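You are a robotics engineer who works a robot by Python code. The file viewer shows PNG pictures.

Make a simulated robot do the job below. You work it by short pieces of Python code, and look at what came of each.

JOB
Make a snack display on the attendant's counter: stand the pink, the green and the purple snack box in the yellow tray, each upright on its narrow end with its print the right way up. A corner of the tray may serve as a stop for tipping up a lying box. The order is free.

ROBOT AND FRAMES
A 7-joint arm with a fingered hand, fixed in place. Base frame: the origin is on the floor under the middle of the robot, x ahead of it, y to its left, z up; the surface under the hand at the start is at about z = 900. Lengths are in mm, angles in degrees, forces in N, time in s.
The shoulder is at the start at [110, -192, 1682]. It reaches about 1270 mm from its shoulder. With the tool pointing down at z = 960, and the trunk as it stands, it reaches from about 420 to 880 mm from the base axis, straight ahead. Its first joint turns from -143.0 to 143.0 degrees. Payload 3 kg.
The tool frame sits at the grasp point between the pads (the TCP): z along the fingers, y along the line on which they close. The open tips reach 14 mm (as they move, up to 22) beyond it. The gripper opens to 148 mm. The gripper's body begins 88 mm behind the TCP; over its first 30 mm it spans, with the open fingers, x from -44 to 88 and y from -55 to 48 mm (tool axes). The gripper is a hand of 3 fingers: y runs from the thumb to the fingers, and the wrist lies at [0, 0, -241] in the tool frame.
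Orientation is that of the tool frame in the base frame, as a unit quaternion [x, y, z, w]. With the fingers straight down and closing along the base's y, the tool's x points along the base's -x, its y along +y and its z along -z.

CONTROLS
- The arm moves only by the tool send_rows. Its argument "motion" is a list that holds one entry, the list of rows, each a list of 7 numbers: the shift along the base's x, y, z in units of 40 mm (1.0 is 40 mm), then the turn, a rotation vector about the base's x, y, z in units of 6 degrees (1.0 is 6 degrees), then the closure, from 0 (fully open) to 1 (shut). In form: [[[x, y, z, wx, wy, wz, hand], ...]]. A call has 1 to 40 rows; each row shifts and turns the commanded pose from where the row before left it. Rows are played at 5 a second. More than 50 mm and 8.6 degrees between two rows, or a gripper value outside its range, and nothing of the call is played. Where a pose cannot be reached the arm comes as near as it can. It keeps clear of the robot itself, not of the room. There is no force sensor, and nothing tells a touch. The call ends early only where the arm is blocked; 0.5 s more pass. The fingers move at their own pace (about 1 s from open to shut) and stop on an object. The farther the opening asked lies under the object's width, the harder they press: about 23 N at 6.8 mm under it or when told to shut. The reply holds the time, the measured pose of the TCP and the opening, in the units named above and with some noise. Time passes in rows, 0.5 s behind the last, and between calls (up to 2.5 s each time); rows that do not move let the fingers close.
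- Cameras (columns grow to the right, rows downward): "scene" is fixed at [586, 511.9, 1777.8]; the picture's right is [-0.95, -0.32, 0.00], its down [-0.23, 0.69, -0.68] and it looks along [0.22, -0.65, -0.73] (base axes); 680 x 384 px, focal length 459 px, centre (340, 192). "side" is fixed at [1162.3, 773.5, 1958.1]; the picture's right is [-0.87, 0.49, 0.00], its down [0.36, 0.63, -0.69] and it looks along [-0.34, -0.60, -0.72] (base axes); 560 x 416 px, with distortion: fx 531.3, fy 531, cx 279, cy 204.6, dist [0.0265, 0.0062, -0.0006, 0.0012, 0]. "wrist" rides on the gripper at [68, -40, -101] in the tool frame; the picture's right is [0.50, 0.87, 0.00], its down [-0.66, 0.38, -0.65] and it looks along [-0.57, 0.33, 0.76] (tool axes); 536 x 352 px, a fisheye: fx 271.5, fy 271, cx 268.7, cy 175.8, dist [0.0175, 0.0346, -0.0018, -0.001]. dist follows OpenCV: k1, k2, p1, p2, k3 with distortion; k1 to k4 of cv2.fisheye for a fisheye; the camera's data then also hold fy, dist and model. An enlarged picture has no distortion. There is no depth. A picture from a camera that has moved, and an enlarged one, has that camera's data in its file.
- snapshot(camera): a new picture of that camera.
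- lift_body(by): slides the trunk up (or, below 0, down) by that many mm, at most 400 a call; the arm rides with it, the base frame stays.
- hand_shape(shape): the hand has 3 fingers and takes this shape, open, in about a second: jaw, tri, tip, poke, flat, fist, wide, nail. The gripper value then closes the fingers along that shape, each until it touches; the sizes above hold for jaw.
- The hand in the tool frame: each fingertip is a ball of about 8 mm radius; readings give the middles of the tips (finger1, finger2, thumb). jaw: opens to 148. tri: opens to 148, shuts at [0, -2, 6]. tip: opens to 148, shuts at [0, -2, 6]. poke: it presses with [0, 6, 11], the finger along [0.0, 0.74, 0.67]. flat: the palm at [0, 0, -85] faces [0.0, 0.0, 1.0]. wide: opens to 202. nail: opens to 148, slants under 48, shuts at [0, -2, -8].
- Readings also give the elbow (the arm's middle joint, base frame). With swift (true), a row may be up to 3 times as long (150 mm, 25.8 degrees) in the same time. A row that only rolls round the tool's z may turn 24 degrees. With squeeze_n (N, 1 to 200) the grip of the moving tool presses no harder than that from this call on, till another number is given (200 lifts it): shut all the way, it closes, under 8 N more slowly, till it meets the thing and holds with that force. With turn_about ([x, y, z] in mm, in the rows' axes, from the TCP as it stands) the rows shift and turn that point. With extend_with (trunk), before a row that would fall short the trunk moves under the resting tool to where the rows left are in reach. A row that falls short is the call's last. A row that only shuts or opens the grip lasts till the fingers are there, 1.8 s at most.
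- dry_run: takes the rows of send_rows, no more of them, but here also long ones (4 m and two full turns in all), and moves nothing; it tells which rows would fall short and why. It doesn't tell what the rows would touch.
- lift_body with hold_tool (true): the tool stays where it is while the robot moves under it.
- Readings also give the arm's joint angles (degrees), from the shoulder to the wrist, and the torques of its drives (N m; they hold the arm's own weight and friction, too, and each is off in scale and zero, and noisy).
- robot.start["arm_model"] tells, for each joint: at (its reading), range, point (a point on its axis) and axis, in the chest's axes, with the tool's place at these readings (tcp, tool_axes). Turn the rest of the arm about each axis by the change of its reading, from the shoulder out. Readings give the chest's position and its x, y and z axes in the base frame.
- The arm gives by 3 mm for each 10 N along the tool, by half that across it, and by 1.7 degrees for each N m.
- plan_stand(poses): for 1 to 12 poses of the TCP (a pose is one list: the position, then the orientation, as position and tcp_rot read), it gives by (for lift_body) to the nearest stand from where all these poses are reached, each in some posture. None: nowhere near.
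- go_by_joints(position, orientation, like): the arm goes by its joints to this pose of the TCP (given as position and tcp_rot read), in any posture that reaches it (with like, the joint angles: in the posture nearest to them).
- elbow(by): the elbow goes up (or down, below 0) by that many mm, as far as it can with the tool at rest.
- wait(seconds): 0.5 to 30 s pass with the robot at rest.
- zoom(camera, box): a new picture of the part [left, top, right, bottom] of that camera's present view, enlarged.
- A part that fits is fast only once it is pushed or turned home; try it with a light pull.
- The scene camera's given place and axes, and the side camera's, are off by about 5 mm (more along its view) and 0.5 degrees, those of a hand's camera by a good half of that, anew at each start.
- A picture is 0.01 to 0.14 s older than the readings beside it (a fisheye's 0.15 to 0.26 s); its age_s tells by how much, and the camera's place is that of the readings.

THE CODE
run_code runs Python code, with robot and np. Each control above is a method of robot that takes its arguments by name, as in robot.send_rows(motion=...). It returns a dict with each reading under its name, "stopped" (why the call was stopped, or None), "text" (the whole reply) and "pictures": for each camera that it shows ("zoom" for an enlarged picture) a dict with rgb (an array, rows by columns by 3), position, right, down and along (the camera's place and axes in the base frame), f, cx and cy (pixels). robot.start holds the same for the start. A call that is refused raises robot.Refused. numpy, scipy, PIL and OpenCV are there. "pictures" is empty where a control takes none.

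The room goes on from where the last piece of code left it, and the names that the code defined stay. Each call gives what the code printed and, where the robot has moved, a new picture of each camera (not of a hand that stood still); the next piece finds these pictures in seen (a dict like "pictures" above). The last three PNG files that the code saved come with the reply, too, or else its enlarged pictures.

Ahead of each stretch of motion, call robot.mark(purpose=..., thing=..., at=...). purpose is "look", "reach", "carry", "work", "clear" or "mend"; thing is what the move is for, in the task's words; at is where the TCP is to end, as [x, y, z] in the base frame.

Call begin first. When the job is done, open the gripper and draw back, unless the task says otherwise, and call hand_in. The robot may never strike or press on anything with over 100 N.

Request:
begin()

```text
The code runs in /workdir/runs/start0.
time: 0.0
position: [854.7, -284.7, 1279.3]
tcp_rot: [0.002, 1.0, 0.004, 0.002]
finger_gap: 147.8
shape: jaw
fingertips: [[70.6, 41.9, 6.1], [-71.2, 41.9, 6.4], [0.3, -81.9, 6.4]]
joint angles: [51.2, 31.5, -29.5, 4.0, 4.4, -36.2, -80.5]
joint torques: [-1.62, 12.97, 0.07, 4.5, 0.07, -0.09, 0.24]
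elbow: [615.6, -326.3, 1549.0]
trunk travel left (down, up): [-800.0, 90.0]
chest position: [-22.3, -2.9, 1600.8]
chest axes: [[0.9999, -0.0004, 0.0133], [0.0004, 1.0, 0.0019], [-0.0133, -0.0019, 0.9999]]
at 0 s; pictures: scene, wrist, side
```

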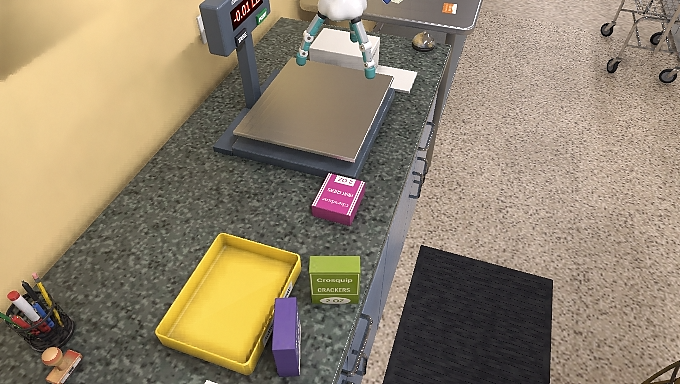

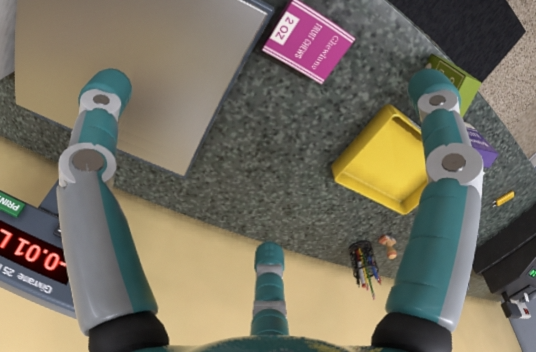

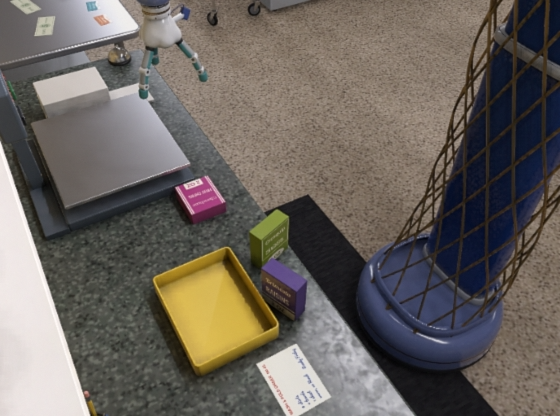

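```python
import json
from PIL import Image
print({k:(v if k not in('pictures',) else None) for k,v in robot.start.items()})
for k,v in robot.start['pictures'].items():
    print(k,{a:b for a,b in v.items() if a!='rgb'})
def save(im,name,scale=1):
    I=Image.fromarray(im)
    if scale!=1: I=I.resize((int(I.width*scale),int(I.height*scale)),Image.LANCZOS)
    I.save(name)
Z={}
Z['sc_all']=robot.zoom(camera='scene',box=[140,160,400,384])['pictures']['zoom']
Z['sd_all']=robot.zoom(camera='side',box=[140,160,340,390])['pictures']['zoom']
for k,v in Z.items():
    print(k,v['rgb'].shape,{a:b for a,b in v.items() if a!='rgb'})
```

```text
{'stopped': None, 'text': 'time: 0.0\nposition: [854.7, -284.7, 1279.3]\ntcp_rot: [0.002, 1.0, 0.004, 0.002]\nfinger_gap: 147.8\nshape: jaw\nfingertips: [[70.6, 41.9, 6.1], [-71.2, 41.9, 6.4], [0.3, -81.9, 6.4]]\njoint angles: [51.2, 31.5, -29.5, 4.0, 4.4, -36.2, -80.5]\njoint torques: [-1.62, 12.97, 0.07, 4.5, 0.07, -0.09, 0.24]\nelbow: [615.6, -326.3, 1549.0]\ntrunk travel left (down, up): [-800.0, 90.0]\nchest position: [-22.3, -2.9, 1600.8]\nchest axes: [[0.9999, -0.0004, 0.0133], [0.0004, 1.0, 0.0019], [-0.0133, -0.0019, 0.9999]]', 'time': 0.0, 'position': [854.7, -284.7, 1279.3], 'tcp_rot': [0.002, 1.0, 0.004, 0.002], 'finger_gap': 147.8, 'shape': 'jaw', 'fingertips': [[70.6, 41.9, 6.1], [-71.2, 41.9, 6.4], [0.3, -81.9, 6.4]], 'joint angles': [51.2, 31.5, -29.5, 4.0, 4.4, -36.2, -80.5], 'joint torques': [-1.62, 12.97, 0.07, 4.5, 0.07, -0.09, 0.24], 'elbow': [615.6, -326.3, 1549.0], 'trunk travel left (down, up)': [-800.0, 90.0], 'chest position': [-22.3, -2.9, 1600.8], 'chest axes': [[0.9999, -0.0004, 0.0133], [0.0004, 1.0, 0.0019], [-0.0133, -0.0019, 0.9999]], 'pictures': None, 'arm_model': {'at': [51.16, 31.48, -29.53, 3.99, 4.42, -36.22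, -80.5], 'range': [[-141.0, 141.0], [-24.0, 37.0], [-36.0, 36.0], [-17.0, 37.0], [-164.0, 164.0], [-39.0, 39.0], [-172.0, 172.0]], 'point': [[132.3, -188.8, 81.3], [200.3, -276.7, -108.4], [324.0, -367.7, -98.4], [635.2, -321.9, -57.0], [710.1, -309.9, -33.2], [893.2, -279.7, -103.7], [891.9, -279.5, -163.7]], 'axis': [[-0.0133, -0.0019, -0.9999], [-2.3365, -1.8814, 0.0347], [0.0707, -0.1245, -1.9949], [0.5465, -3.9535, 0.2661], [0.9421, 0.1504, 0.2997], [0.4795, -2.9614, -0.021], [-0.022, 0.0035, -0.9998]], 'slides': [False, False, False, False, False, False, False], 'tcp': [887.9, -278.9, -344.3], 'tool_axes': [[-0.9997, 0.0051, 0.022], [0.0052, 1.0, 0.0034], [-0.022, 0.0035, -0.9998]]}}
scene {'position': array([ 586. ,  511.9, 1777.8]), 'right': array([-0.9483, -0.3173,  0.    ]), 'down': array([-0.2316,  0.6921, -0.6837]), 'along': array([ 0.2169, -0.6483, -0.7298]), 'f': 458.6, 'cx': 340.0, 'cy': 192.0, 'age_s': 0.063}
wrist {'position': array([ 785.9, -324.5, 1380.9]), 'right': array([-0.4949,  0.8689,  0.0053]), 'down': array([0.6546, 0.3688, 0.6599]), 'along': array([ 0.5715,  0.33  , -0.7513]), 'f': 271.5, 'cx': 268.7, 'cy': 175.8, 'fy': 271.0, 'dist': array([ 0.0175,  0.0346, -0.0018, -0.001 ]), 'model': 'fisheye', 'age_s': 0.234}
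side {'position': array([1162.3,  773.5, 1958.1]), 'right': array([-0.8701,  0.4929,  0.    ]), 'down': array([ 0.357 ,  0.6302, -0.6895]), 'along': array([-0.3399, -0.5999, -0.7243]), 'f': 531.3, 'cx': 279.0, 'cy': 204.6, 'fy': 531.0, 'dist': array([ 0.0265,  0.0062, -0.0006,  0.0012,  0.    ]), 'model': 'radial', 'age_s': 0.066}
sc_all (384, 680, 3) {'position': array([ 586. ,  511.9, 1777.8]), 'right': array([-0.9483, -0.3173,  0.    ]), 'down': array([-0.2316,  0.6921, -0.6837]), 'along': array([ 0.2169, -0.6483, -0.7298]), 'f': 786.1, 'cx': 460.0, 'cy': 54.9, 'age_s': 0.063}
sd_all (414, 560, 3) {'position': array([1162.3,  773.5, 1958.1]), 'right': array([-0.8701,  0.4929,  0.    ]), 'down': array([ 0.357 ,  0.6302, -0.6895]), 'along': array([-0.3399, -0.5999, -0.7243]), 'f': 957.1, 'cx': 350.1, 'cy': 80.3, 'age_s': 0.066}
at 0 s; pictures: 002_zoom.png, 003_zoom.png
```

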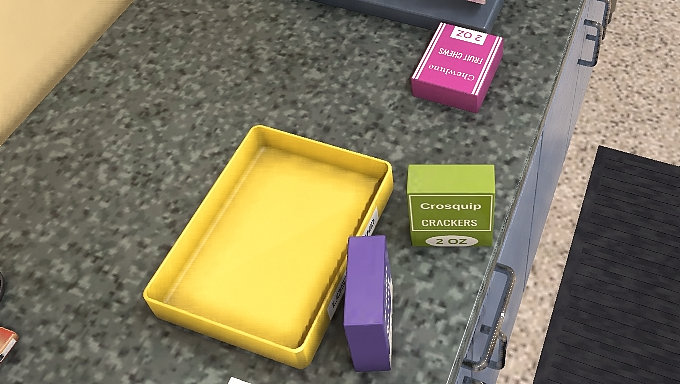

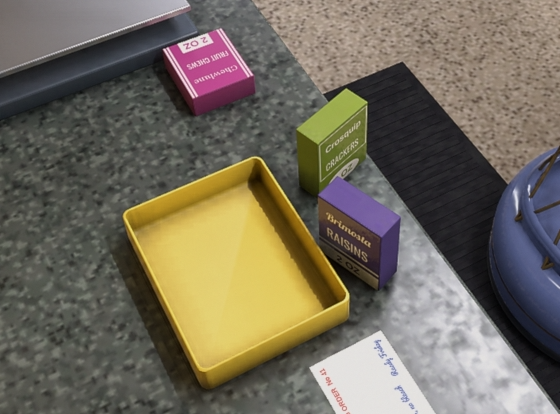

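```python
Z['sc_pink']=robot.zoom(camera='scene',box=[285,165,398,229])['pictures']['zoom']
Z['sc_green']=robot.zoom(camera='scene',box=[280,248,393,312])['pictures']['zoom']
Z['sc_purple']=robot.zoom(camera='scene',box=[210,290,368,380])['pictures']['zoom']
for k in ['sc_pink','sc_green','sc_purple']:
    save(Z[k]['rgb'],k+'.png',2)
    print(k,{a:b for a,b in Z[k].items() if a in('f','cx','cy')})
```

```text
sc_pink {'f': 2751.3, 'cx': 331.0, 'cy': 162.0}
sc_green {'f': 2751.3, 'cx': 361.0, 'cy': -336.0}
sc_purple {'f': 1956.5, 'cx': 557.6, 'cy': -418.1}
at 0 s; pictures: sc_pink.png, sc_green.png, sc_purple.png
```

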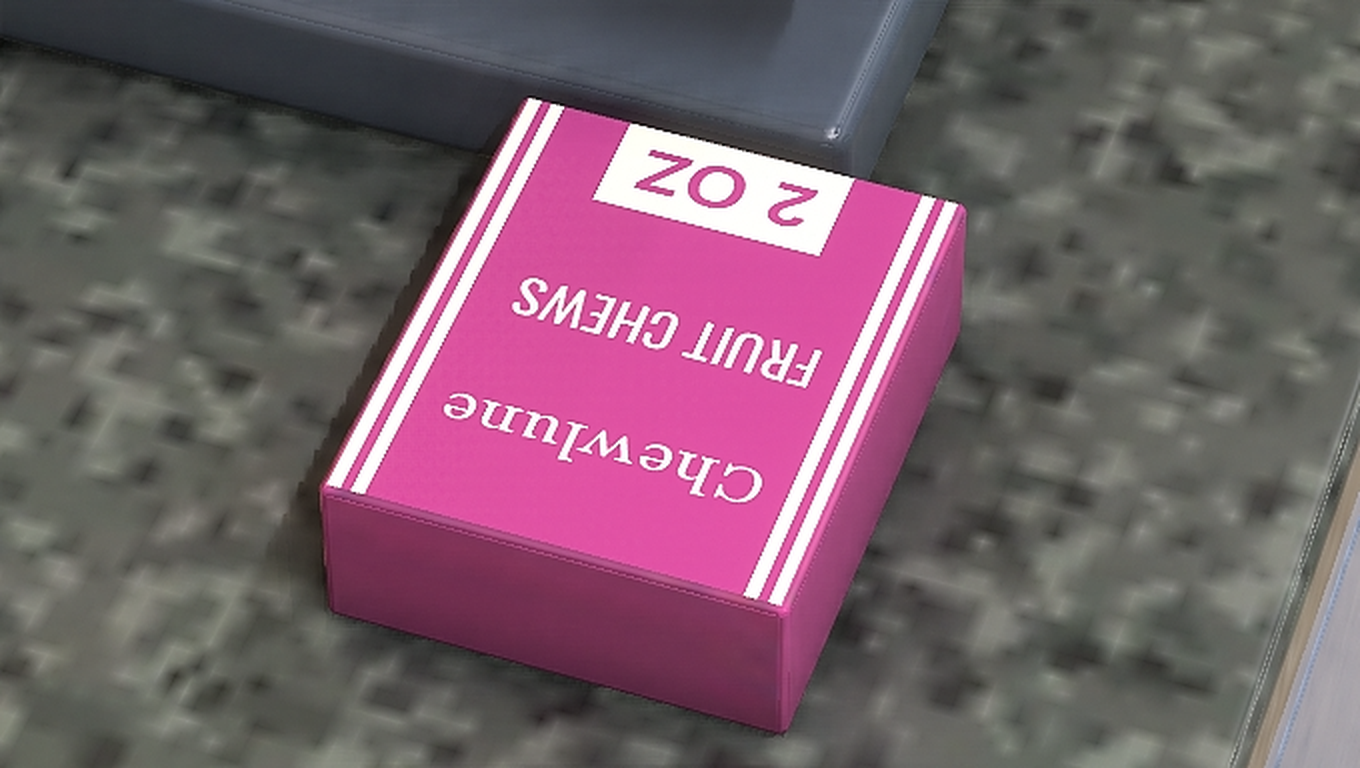

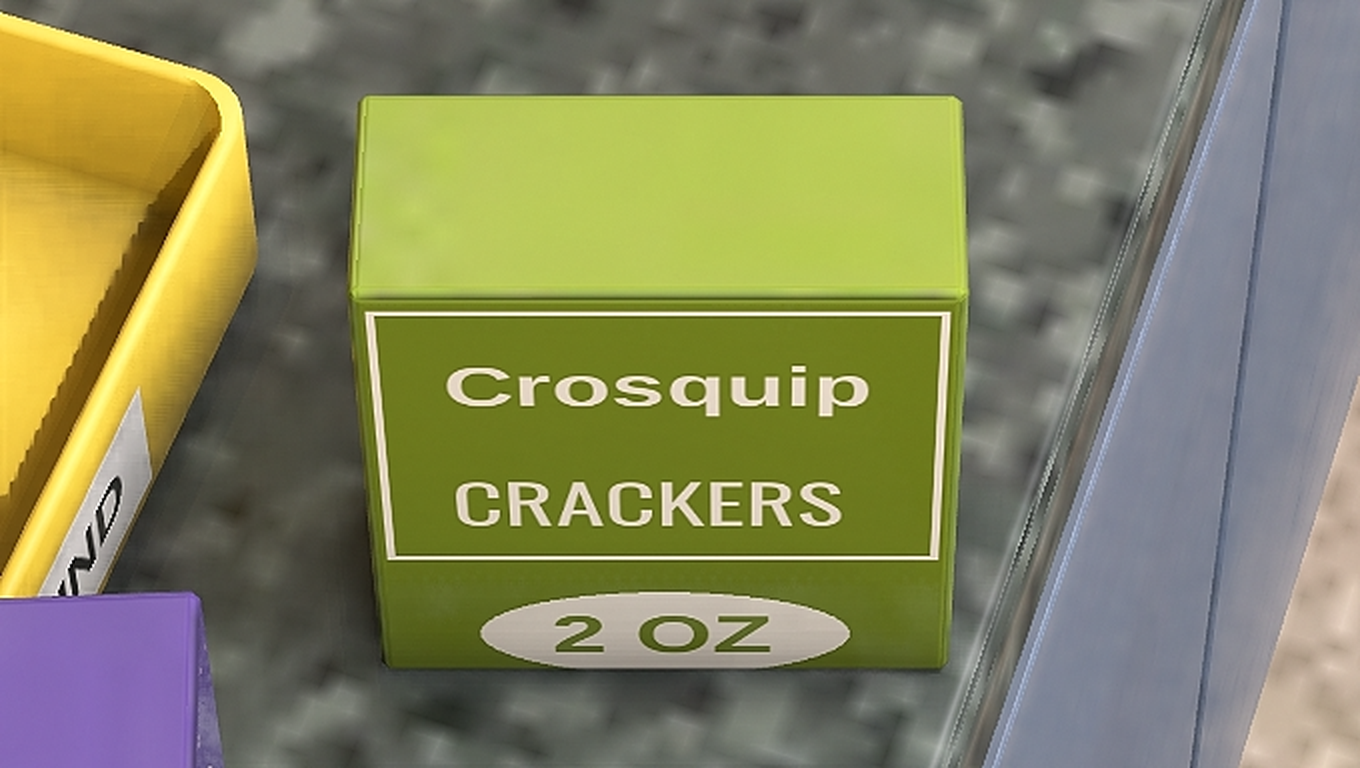

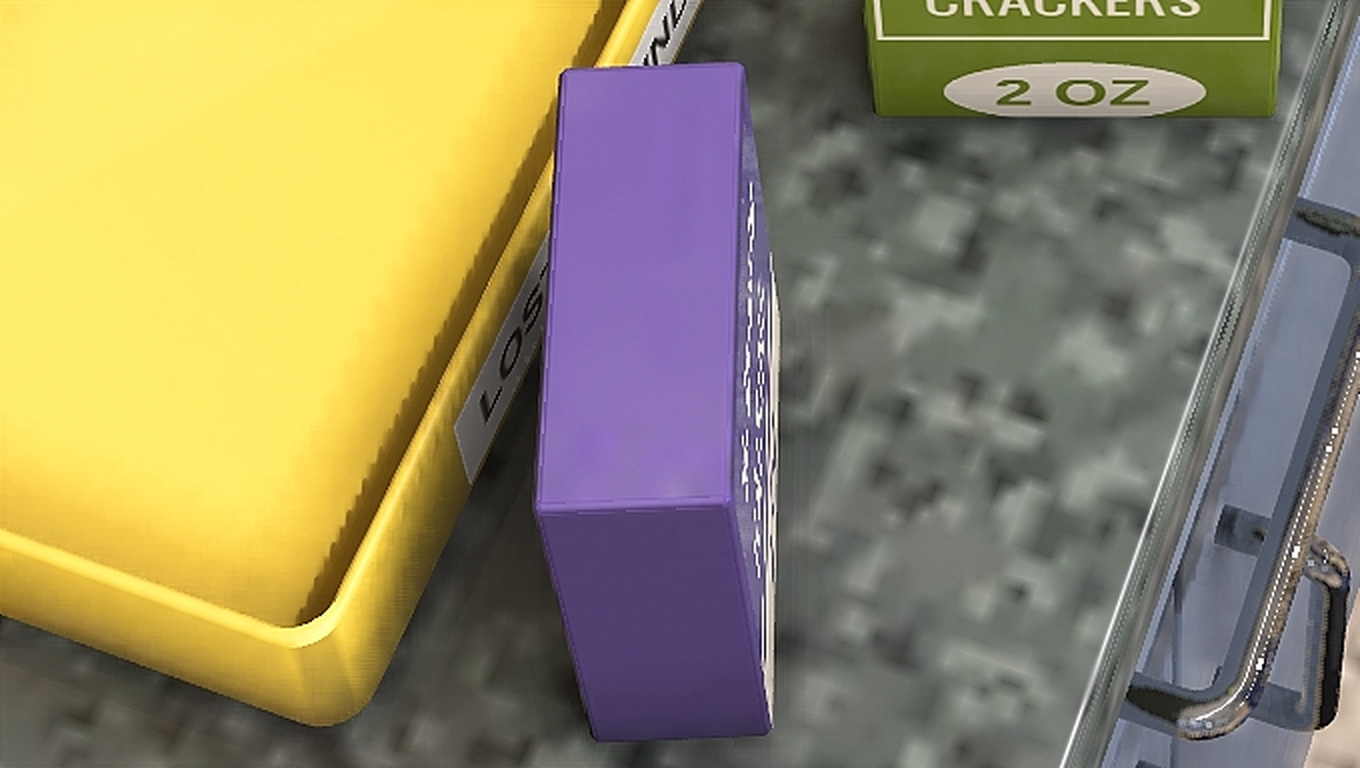

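```python
Z['sd_pink']=robot.zoom(camera='side',box=[155,165,248,234])['pictures']['zoom']
Z['sd_green']=robot.zoom(camera='side',box=[222,205,315,274])['pictures']['zoom']
Z['sd_purple']=robot.zoom(camera='side',box=[238,255,331,324])['pictures']['zoom']
for k in ['sd_pink','sd_green','sd_purple']:
    save(Z[k]['rgb'],k+'.png',2)
    print(k,{a:b for a,b in Z[k].items() if a in('f','cx','cy')})
```

```text
sd_pink {'f': 3184.7, 'cx': 744.2, 'cy': 237.2}
sd_green {'f': 3184.7, 'cx': 342.7, 'cy': -2.6}
sd_purple {'f': 3184.7, 'cx': 247.3, 'cy': -302.1}
at 0 s; pictures: sd_pink.png, sd_green.png, sd_purple.png
```

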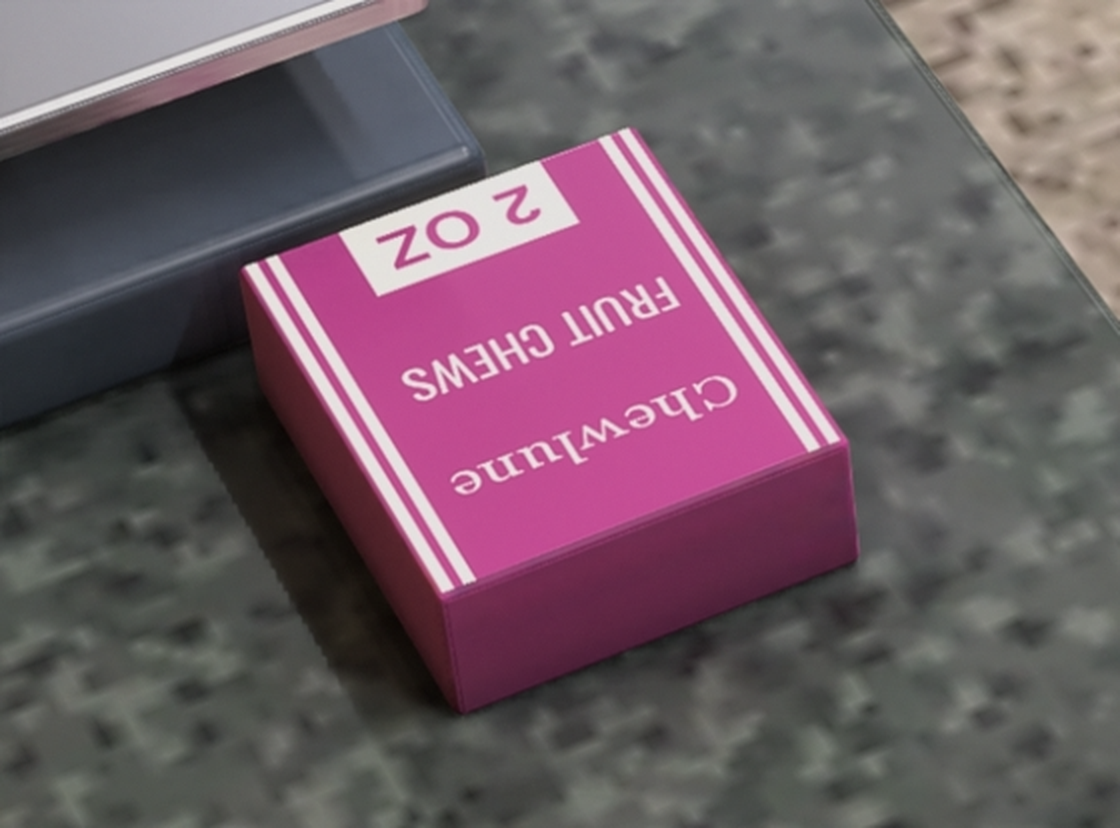

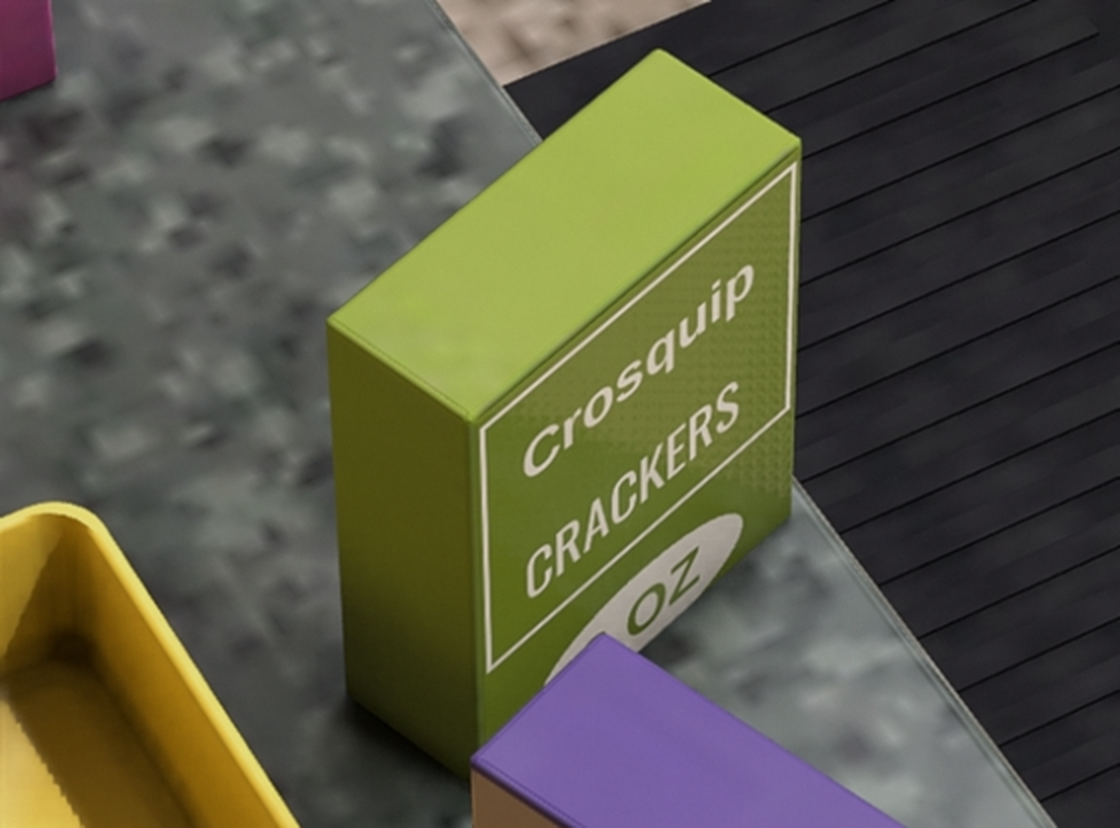

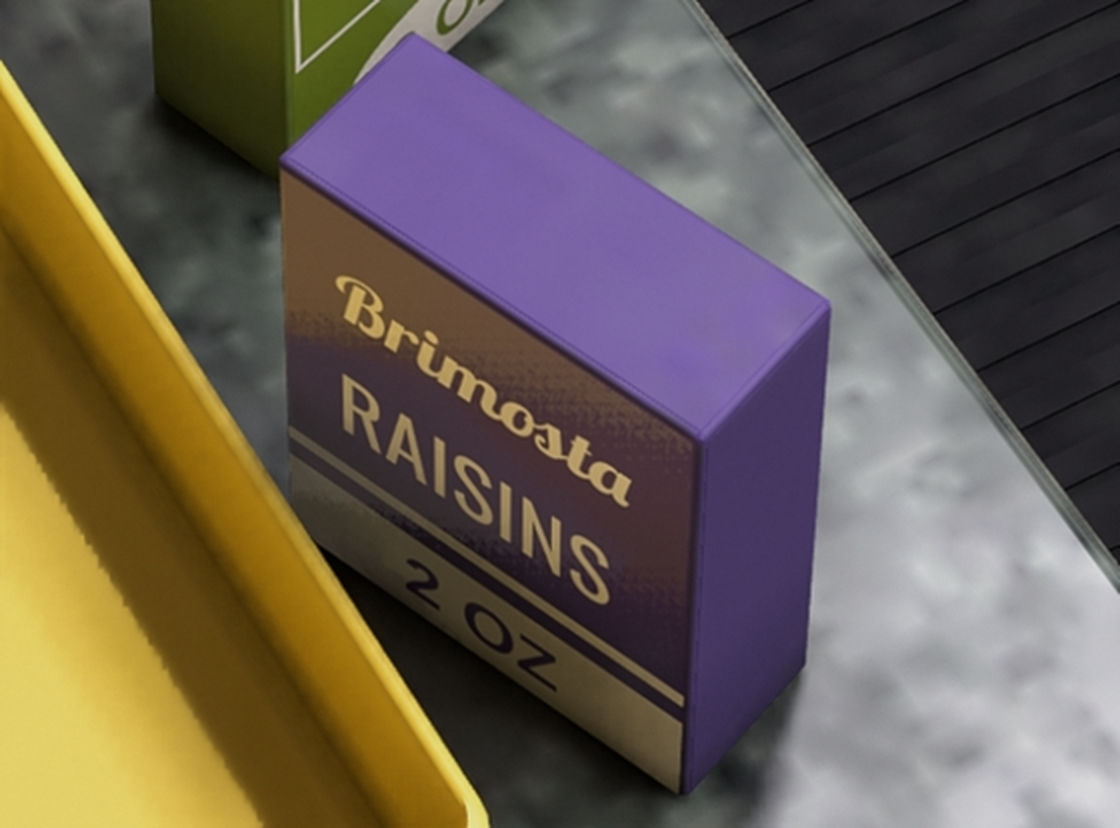

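```python
Z['sc_tray']=robot.zoom(camera='scene',box=[100,225,375,380])['pictures']['zoom']
Z['sd_tray']=robot.zoom(camera='side',box=[125,240,310,378])['pictures']['zoom']
for k in ['sc_tray','sd_tray']:
    save(Z[k]['rgb'],k+'.png',2)
    print(k,{a:b for a,b in Z[k].items() if a in('f','cx','cy')})
```

```text
sc_tray {'f': 1133.9, 'cx': 593.5, 'cy': -81.2}
sd_tray {'f': 1595.2, 'cx': 464.3, 'cy': -106.3}
at 0 s; pictures: sc_tray.png, sd_tray.png
```

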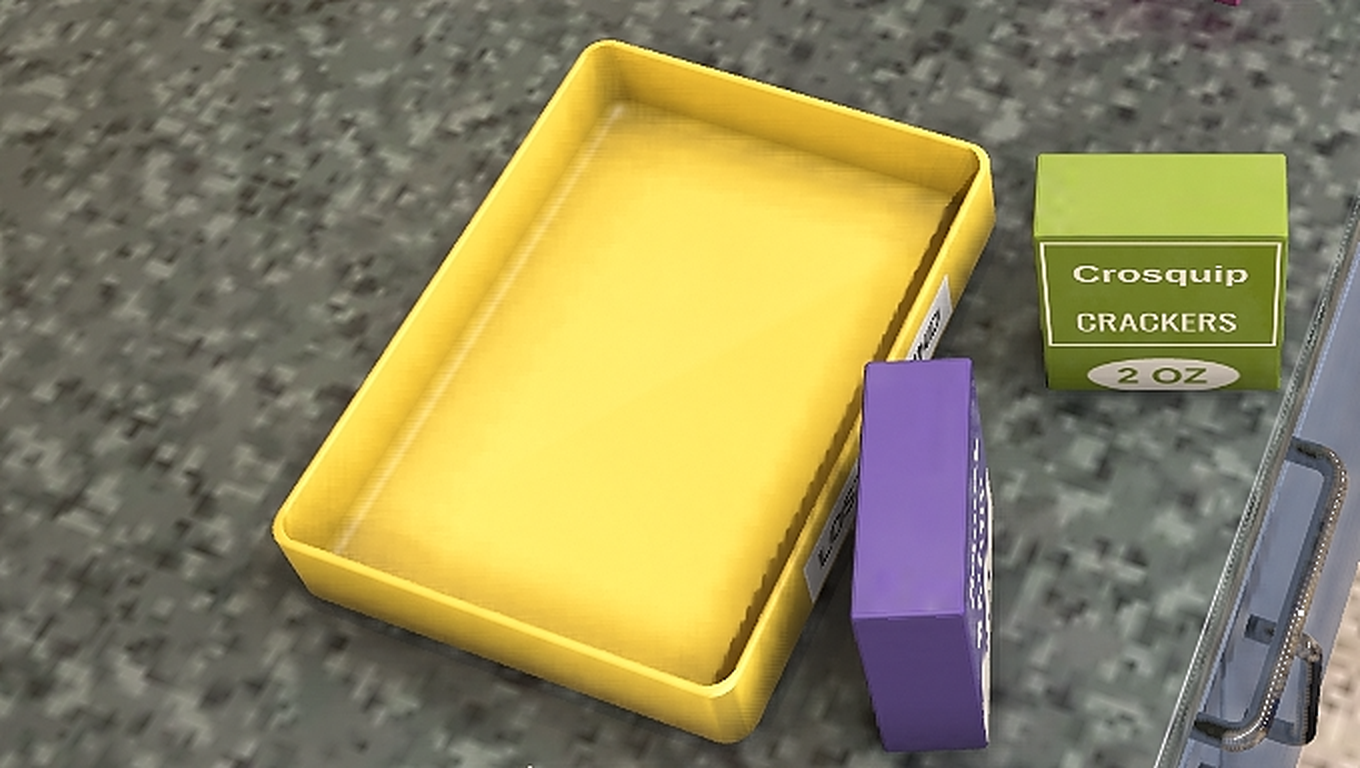

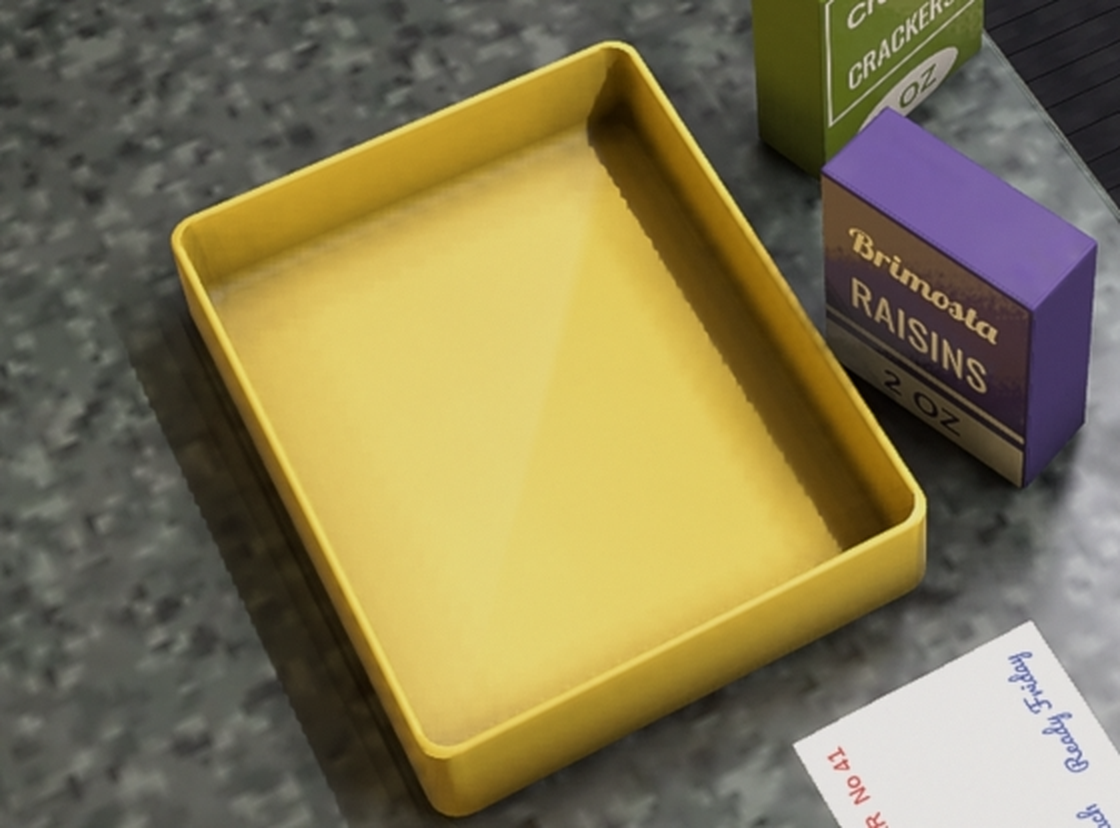

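```python
import cv2
from scipy.spatial.transform import Rotation as Rot
from scipy.optimize import least_squares
np.set_printoptions(precision=1,suppress=True,linewidth=160)
def ray(c,u,v,s=1):
    u=u/s; v=v/s
    x=(u-c['cx'])/c['f']; y=(v-c['cy'])/c.get('fy',c['f'])
    if c.get('model')=='fisheye':
        p=cv2.fisheye.undistortPoints(np.array([[[x,y]]]),np.eye(3),np.array(c['dist'],float))[0,0]; x,y=p
    elif c.get('model')=='radial':
        p=cv2.undistortPoints(np.array([[[x,y]]]),np.eye(3),np.array(c['dist'],float))[0,0]; x,y=p
    d=c['right']*x+c['down']*y+c['along']
    return np.array(c['position'],float),d/np.linalg.norm(d)
def proj(c,P,s=1):
    P=np.atleast_2d(P)-c['position']
    X=np.c_[P@c['right'],P@c['down'],P@c['along']]
    if c.get('model')=='fisheye':
        r=np.hypot(X[:,0],X[:,1]); th=np.arctan2(r,X[:,2]); k=c['dist']
        td=th*(1+k[0]*th**2+k[1]*th**4+k[2]*th**6+k[3]*th**8)
        x=X[:,0]/r*td; y=X[:,1]/r*td
    else:
        x=X[:,0]/X[:,2]; y=X[:,1]/X[:,2]
        if c.get('model')=='radial':
            k=c['dist']; r2=x*x+y*y; g=1+k[0]*r2+k[1]*r2**2+k[4]*r2**3
            x,y=x*g+2*k[2]*x*y+k[3]*(r2+2*x*x), y*g+k[2]*(r2+2*y*y)+2*k[3]*x*y
    return np.c_[x*c['f']+c['cx'],y*c.get('fy',c['f'])+c['cy']]*s
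def tri(*rays):
    A=np.zeros((3,3));b=np.zeros(3)
    for o,d in rays:
        M=np.eye(3)-np.outer(d,d);A+=M;b+=M@o
    p=np.linalg.solve(A,b)
    e=[np.linalg.norm((np.eye(3)-np.outer(d,d))@(p-o)) for o,d in rays]
    return p,max(e)
def onz(r,z):
    o,d=r; return o+d*(z-o[2])/d[2]
pts={
'pink_t1':(('sc_pink',523,97),('sd_pink',240,268)),   # far (-y), +x
'pink_t2':(('sc_pink',967,205),('sd_pink',635,126)),  # far, -x
'pink_t3':(('sc_pink',790,611),('sd_pink',850,442)),  # near, -x
'pink_t4':(('sc_pink',320,487),('sd_pink',447,598)),  # near, +x
'pink_b3':(('sc_pink',786,736),('sd_pink',859,560)),
'pink_b4':(('sc_pink',331,612),('sd_pink',462,716)),
'green_t1':(('sc_green',360,96),('sd_green',327,320)),
'green_t2':(('sc_green',962,96),('sd_green',659,47)),
'green_t3':(('sc_green',968,297),('sd_green',802,141)),
'green_t4':(('sc_green',350,297),('sd_green',473,422)),
'green_b3':(('sc_green',947,669),('sd_green',791,518)),
'purple_t1':(('sc_purple',560,69),('sd_purple',279,160)),
'purple_t2':(('sc_purple',743,61),('sd_purple',413,31)),
'purple_t3':(('sc_purple',731,502),('sd_purple',831,303)),
'purple_t4':(('sc_purple',535,508),('sd_purple',702,443)),
'purple_b3':(('sc_purple',773,736),('sd_purple',806,664)),
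'purple_b4':(('sc_purple',592,743),('sd_purple',686,796)),
'tray1':(('sc_tray',598,44),('sd_tray',178,228)),
'tray2':(('sc_tray',984,153),('sd_tray',621,46)),
'tray3':(('sc_tray',725,690),('sd_tray',921,514)),
'tray4':(('sc_tray',278,535),('sd_tray',437,752)),
}
P={}
for k,(a,b) in pts.items():
    p,e=tri(ray(Z[a[0]],a[1],a[2],2),ray(Z[b[0]],b[1],b[2],2)); P[k]=p
    print(k,p,round(e,1))
Z['sc_hand']=robot.zoom(camera='scene',box=[260,0,420,90])['pictures']['zoom']
Z['sd_hand']=robot.zoom(camera='side',box=[100,0,240,104])['pictures']['zoom']
for k in ['sc_hand','sd_hand']:
    save(Z[k]['rgb'],k+'.png',2)
st=robot.start
R0=Rot.from_quat(st['tcp_rot'])
tips=R0.apply(np.array(st['fingertips']))+st['position']
print(tips)
for k in ['sc_hand','sd_hand']: print(proj(Z[k],tips,2))
save(st['pictures']['wrist']['rgb'],'w0.png',2.5)
```

```text
pink_t1 [ 892.3 -303.   913.4] 6.7
pink_t2 [ 790.1 -306.2  909. ] 6.7
pink_t3 [ 791.6 -183.1  910. ] 5.8
pink_t4 [ 892.7 -178.4  916.5] 6.2
pink_b3 [ 791.9 -184.1  868.7] 5.3
pink_b4 [ 893.2 -181.1  873.8] 5.8
green_t1 [817.7  15.8 998.7] 4.4
green_t2 [721.1 -21.  992.9] 4.2
green_t3 [708.5  16.9 992.5] 3.7
green_t4 [804.9  53.5 998.4] 4.0
green_b3 [708.6  15.6 867.7] 3.4
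purple_t1 [ 845.2  128.1 1001.3] 3.4
purple_t2 [807.9 112.2 999. ] 3.5
purple_t3 [771.8 206.6 998.9] 2.1
purple_t4 [ 808.9  221.8 1000.9] 2.6
purple_b3 [771.2 205.8 875.2] 1.6
purple_b4 [808.7 222.1 880.2] 1.7
tray1 [1055.3  -19.   932.9] 4.7
tray2 [862.1 -21.8 926.7] 5.6
tray3 [863.  236.1 928.4] 2.6
tray4 [1055.6  238.6  935.8] 2.8
[[ 784.3 -242.5 1273.3]
 [ 926.1 -243.  1273.5]
 [ 854.1 -366.5 1272.2]]
[[902.2 666.2]
 [332.7 558.4]
 [775.8 363.2]]
[[837.4 585.9]
 [370.5 723.1]
 [458.2 453.9]]
at 0 s; pictures: sc_hand.png, sd_hand.png, w0.png
```

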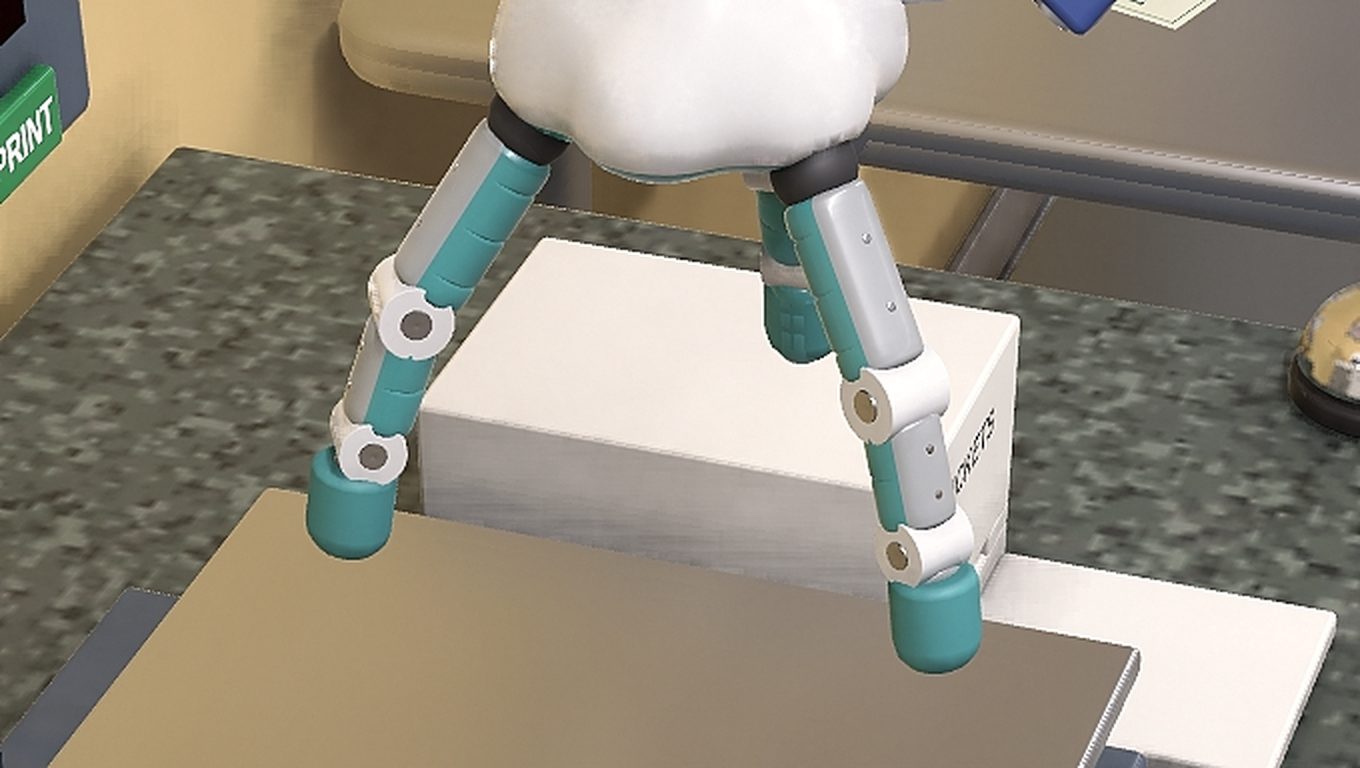

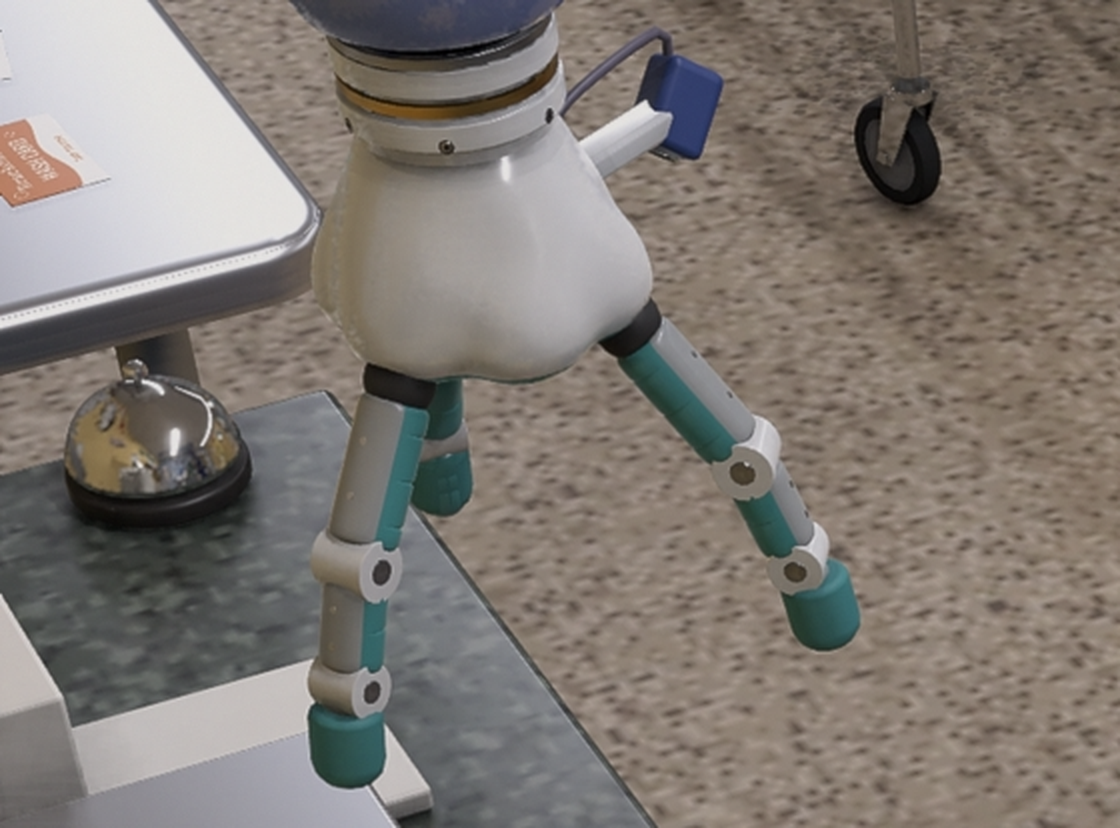

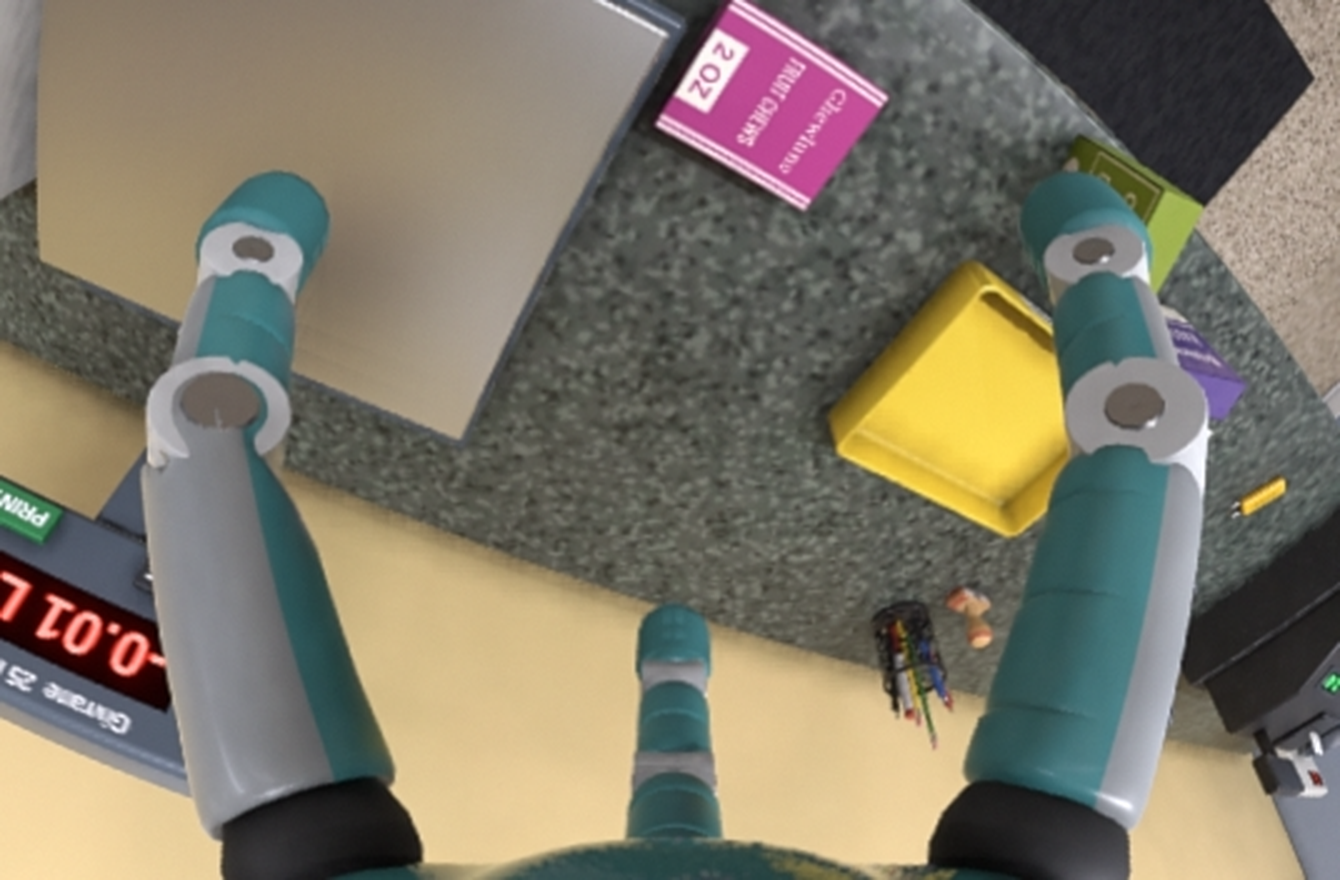

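```python
W0=robot.start['pictures']['wrist']
def corr(c,d):
    c=dict(c); R=Rot.from_rotvec(np.radians(d[3:6]))
    c['position']=np.array(c['position'])+d[:3]
    for k in('right','down','along'): c[k]=R.apply(c[k])
    return c
def corrw(c,d):
    # correction in the camera's own axes
    M=np.c_[c['right'],c['down'],c['along']]
    return corr(c,np.r_[M@d[:3],M@d[3:6]])
def rect(cx,cy,yaw,a,b,z):
    u=np.array([np.cos(np.radians(yaw)),np.sin(np.radians(yaw)),0]);v=np.array([-u[1],u[0],0]);c=np.array([cx,cy,z])
    return [c+u*a/2-v*b/2,c-u*a/2-v*b/2,c-u*a/2+v*b/2,c+u*a/2+v*b/2]
def model(x):
    zt=x[18]; M={}
    for n,o in(('pink',19),('green',25),('purple',31)):
        cx,cy,yaw,a,b,h=x[o:o+6]
        for i,p in enumerate(rect(cx,cy,yaw,a,b,zt+h)): M[f'{n}_t{i+1}']=p
        for i,p in enumerate(rect(cx,cy,yaw,a,b,zt)): M[f'{n}_b{i+1}']=p
    cx,cy,yaw,a,b,h=x[37:43]
    for i,p in enumerate(rect(cx,cy,yaw,a,b,zt+h)): M[f'tray{i+1}']=p
    M['f1'],M['f2'],M['th']=tips
    return M
obs=[]
for k,(a,b) in pts.items():
    sg=5 if k.startswith('tray') else 3
    obs.append((k,a[0],a[1],a[2],sg));obs.append((k,b[0],b[1],b[2],sg))
obs+=[('green_b4','sc_green',384,669,3),('green_b1','sd_green',347,695,4)]
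obs+=[('f1','sc_hand',935,633,5),('f2','sc_hand',350,520,5),('th','sc_hand',800,327,5),('f1','sd_hand',824,615,5),('f2','sd_hand',347,752,5),('th','sd_hand',443,483,5)]
wobs=[('pink_t1',655,124),('pink_t3',889,99),('pink_t4',806,211),('tray1',833,417),('tray2',977,263),('green_t2',1203,206),('green_b2',1079,135),('purple_t4',1223,419)]
def res(x,show=False):
    M=model(x); r=[]
    for k,c,u,v,sg in obs:
        cam=corr(Z[c],x[0:6] if c.startswith('sc') else x[6:12])
        e=proj(cam,M[k],2)[0]-[u,v]; r+=list(e/sg)
        if show: print(k,c,e)
    cam=corrw(W0,x[12:18])
    for k,u,v in wobs:
        e=proj(cam,M[k],2.5)[0]-[u,v]; r+=list(e/(3 if k.startswith('pink') else 6))
        if show: print(k,'w',e)
    r+=list(x[0:3]/5)+list(x[3:6]/.5)+list(x[6:9]/5)+list(x[9:12]/.5)+list(x[12:15]/3)+list(x[15:18]/.3)
    return np.array(r)
x0=np.r_[np.zeros(18),880, 842,-243,0,102,124,41, 763,16,20,103,40,124, 808,167,20,40,102,124, 959,108,0,193,258,55]
sol=least_squares(res,x0,loss='soft_l1'); X=sol.x
res(X,True)
np.set_printoptions(precision=2)
print(X[:6],X[6:12],X[12:18],X[18]);print(X[19:].reshape(-1,6))
cov=np.linalg.inv(sol.jac.T@sol.jac); sd=np.sqrt(np.diag(cov)); print(sd[18],sd[19:].reshape(-1,6))
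np.set_printoptions(precision=1)
```

```text
pink_t1 sc_pink [ 1.6 -0.3]
pink_t1 sd_pink [0.6 0.1]
pink_t2 sc_pink [-1.9 -0.5]
pink_t2 sd_pink [-0.7  0.4]
pink_t3 sc_pink [-1.3  0.6]
pink_t3 sd_pink [ 0.8 -1.1]
pink_t4 sc_pink [1.3 1.1]
pink_t4 sd_pink [-4.8 -0.4]
pink_b3 sc_pink [-0.3 -0.4]
pink_b3 sd_pink [ 2.9 -0.6]
pink_b4 sc_pink [-0.9  0.7]
pink_b4 sd_pink [-0.4 -0.1]
green_t1 sc_green [0.8 0.4]
green_t1 sd_green [-0.5  1.1]
green_t2 sc_green [-2.  -0.7]
green_t2 sd_green [1.3 1.4]
green_t3 sc_green [-0.6 -1.9]
green_t3 sd_green [2.3 0.1]
green_t4 sc_green [ 0.3 -0.8]
green_t4 sd_green [-1.3 -0.4]
green_b3 sc_green [-0.8  0.5]
green_b3 sd_green [ 2.3 -2.3]
purple_t1 sc_purple [ 1.2 -0. ]
purple_t1 sd_purple [-0.5  0. ]
purple_t2 sc_purple [-0.7  0.9]
purple_t2 sd_purple [-0.3  0. ]
purple_t3 sc_purple [ 0.6 -0.1]
purple_t3 sd_purple [ 2.3 -0.5]
purple_t4 sc_purple [-0.1  2.3]
purple_t4 sd_purple [-0.  -1.6]
purple_b3 sc_purple [-2.3 -1.4]
purple_b3 sd_purple [ 0.1 -0.4]
purple_b4 sc_purple [ 1.8 -0.5]
purple_b4 sd_purple [-2.5  3.1]
tray1 sc_tray [ 4.2 -0.3]
tray1 sd_tray [-1.8  1.7]
tray2 sc_tray [3.3 1.8]
tray2 sd_tray [-4.2 -1.8]
tray3 sc_tray [0.3 2. ]
tray3 sd_tray [-1.1 -0.1]
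tray4 sc_tray [ 3.1 -0.7]
tray4 sd_tray [-0.6  1.6]
green_b4 sc_green [0.4 1.5]
green_b1 sd_green [-1.2 -1.1]
f1 sc_hand [-3.6 -3.6]
f2 sc_hand [ 5.1 -0.1]
th sc_hand [ 4.4 -1.4]
f1 sd_hand [-4.4  3.8]
f2 sd_hand [5.8 1.7]
th sd_hand [-2.   2.7]
pink_t1 w [0.8 0.6]
pink_t3 w [ 1.1 -3.4]
pink_t4 w [-1.  -0.8]
tray1 w [ 2.3 28.5]
tray2 w [ 6.8 20.1]
green_t2 w [-38.3 -15.2]
green_b2 w [-2.1 -1.7]
purple_t4 w [-2.6  0.9]
[  1.57  -4.01 -11.69   0.07  -0.05   0.38] [ 2.1  -0.01  1.43 -0.18  0.53 -0.16] [-0.11 -3.03 -0.75  0.1   0.01 -0.12] 901.4899789772444
[[ 838.91 -216.86   -0.29   98.41  117.96   38.66]
 [ 761.71   32.69   18.97   98.43   38.58  118.26]
 [ 804.81  176.58   21.38   38.82   98.27  118.14]
 [ 952.61  116.81   -0.03  189.61  251.54   45.14]]
2.9421664395785094 [[1.14 2.46 0.27 0.6  0.81 0.69]
 [1.51 2.15 0.31 0.57 0.46 0.97]
 [1.87 2.2  0.31 0.44 0.61 1.2 ]
 [2.   2.66 0.36 1.79 2.08 2.51]]
at 0 s; pictures: none, as the robot has not moved
```

```python
wobs=[('pink_t1',655,124),('pink_t3',889,99),('pink_t4',806,211),('green_t3',1203,206),('green_b2',1079,135),('purple_t4',1223,419)]
def res2(x): return np.r_[res(x),(x[18]-900)/3]
sol=least_squares(res2,X,loss='soft_l1'); X=sol.x
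np.set_printoptions(precision=2)
print(X[:6],X[6:12],X[12:18],X[18]);print(X[19:].reshape(-1,6))
np.set_printoptions(precision=1)
def C(c,name=None):
    if np.linalg.norm(np.array(c['position'])-[586,511.9,1777.8])<1: return corr(c,X[0:6])
    if np.linalg.norm(np.array(c['position'])-[1162.3,773.5,1958.1])<1: return corr(c,X[6:12])
    return corrw(c,X[12:18])
S0=robot.start['pictures']
# scale corners
print('scale base corner',tri(ray(C(Z['sc_pink']),836,134,2),ray(C(Z['sd_pink']),467,152,2)))
print('platter corner',tri(ray(C(S0['scene']),354,160),ray(C(S0['side']),190,163)))
print('platter corner2',tri(ray(C(S0['scene']),234,132),ray(C(S0['side']),64,208)))
def Rx(a): return Rot.from_euler('x',a,degrees=True)
def Ry(a): return Rot.from_euler('y',a,degrees=True)
def Rz(a): return Rot.from_euler('z',a,degrees=True)
DOWN=Rx(180)  # tool x=+x, y=-y, z=-z
def pose(p,R): return list(map(float,p))+list(map(float,R.as_quat()))
poses={
'pink_g':([839,-175,926],Rx(-5)*DOWN),
'pink_p':([930,34,1006],Rx(85)*DOWN),
'pink_up':([930,34,1080],Rx(85)*DOWN),
'green_g':([762,25,990],Rz(19)*Ry(-20)*DOWN),
'green_p':([930,108,993],Ry(-20)*DOWN),
'green_up':([930,108,1100],Ry(-20)*DOWN),
'purple_g':([813,180,990],Rz(111)*Ry(-20)*DOWN),
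'purple_p':([930,191,993],Ry(-20)*DOWN),
'purple_up':([930,191,1100],Ry(-20)*DOWN),
}
for k,(p,R) in poses.items():
    print(k,R.apply([0,0,1]).round(2).tolist(),robot.plan_stand(poses=[pose(p,R)])['text'])
print(robot.plan_stand(poses=[pose(p,R) for p,R in poses.values()]))
```

```text
[  1.1   -4.09 -10.83   0.11  -0.04   0.4 ] [ 1.73  0.35  1.8  -0.17  0.51 -0.14] [-0.34 -2.63 -0.59  0.23 -0.04 -0.06] 900.6402364690169
[[ 838.93 -217.26   -0.28   98.51  118.05   38.73]
 [ 761.59   32.43   18.99   98.57   38.67  118.4 ]
 [ 804.7   176.58   21.41   38.87   98.35  118.48]
 [ 952.55  118.58   -0.01  189.55  250.38   48.17]]
scale base corner (array([ 824. , -296.4,  930.1]), np.float64(0.20092337512748742))
platter corner (array([ 827.4, -299.3,  984.1]), np.float64(0.699369792172241))
platter corner2 (array([1171. , -310.3,  972.4]), np.float64(0.6010027194803021))
pink_g [0.0, -0.09, -1.0] by: -200.0
pink_p [0.0, 1.0, -0.09] by: -600.0
pink_up [0.0, 1.0, -0.09] by: -500.0
green_g [0.32, 0.11, -0.94] by: 0.0
green_p [0.34, -0.0, -0.94] by: -300.0
green_up [0.34, -0.0, -0.94] by: -200.0
purple_g [-0.12, 0.32, -0.94] by: -300.0
purple_p [0.34, -0.0, -0.94] by: -400.0
purple_up [0.34, -0.0, -0.94] by: -300.0
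{'stopped': None, 'text': 'by: None', 'by': None, 'pictures': {}}
at 0 s; pictures: scene, wrist, side
```

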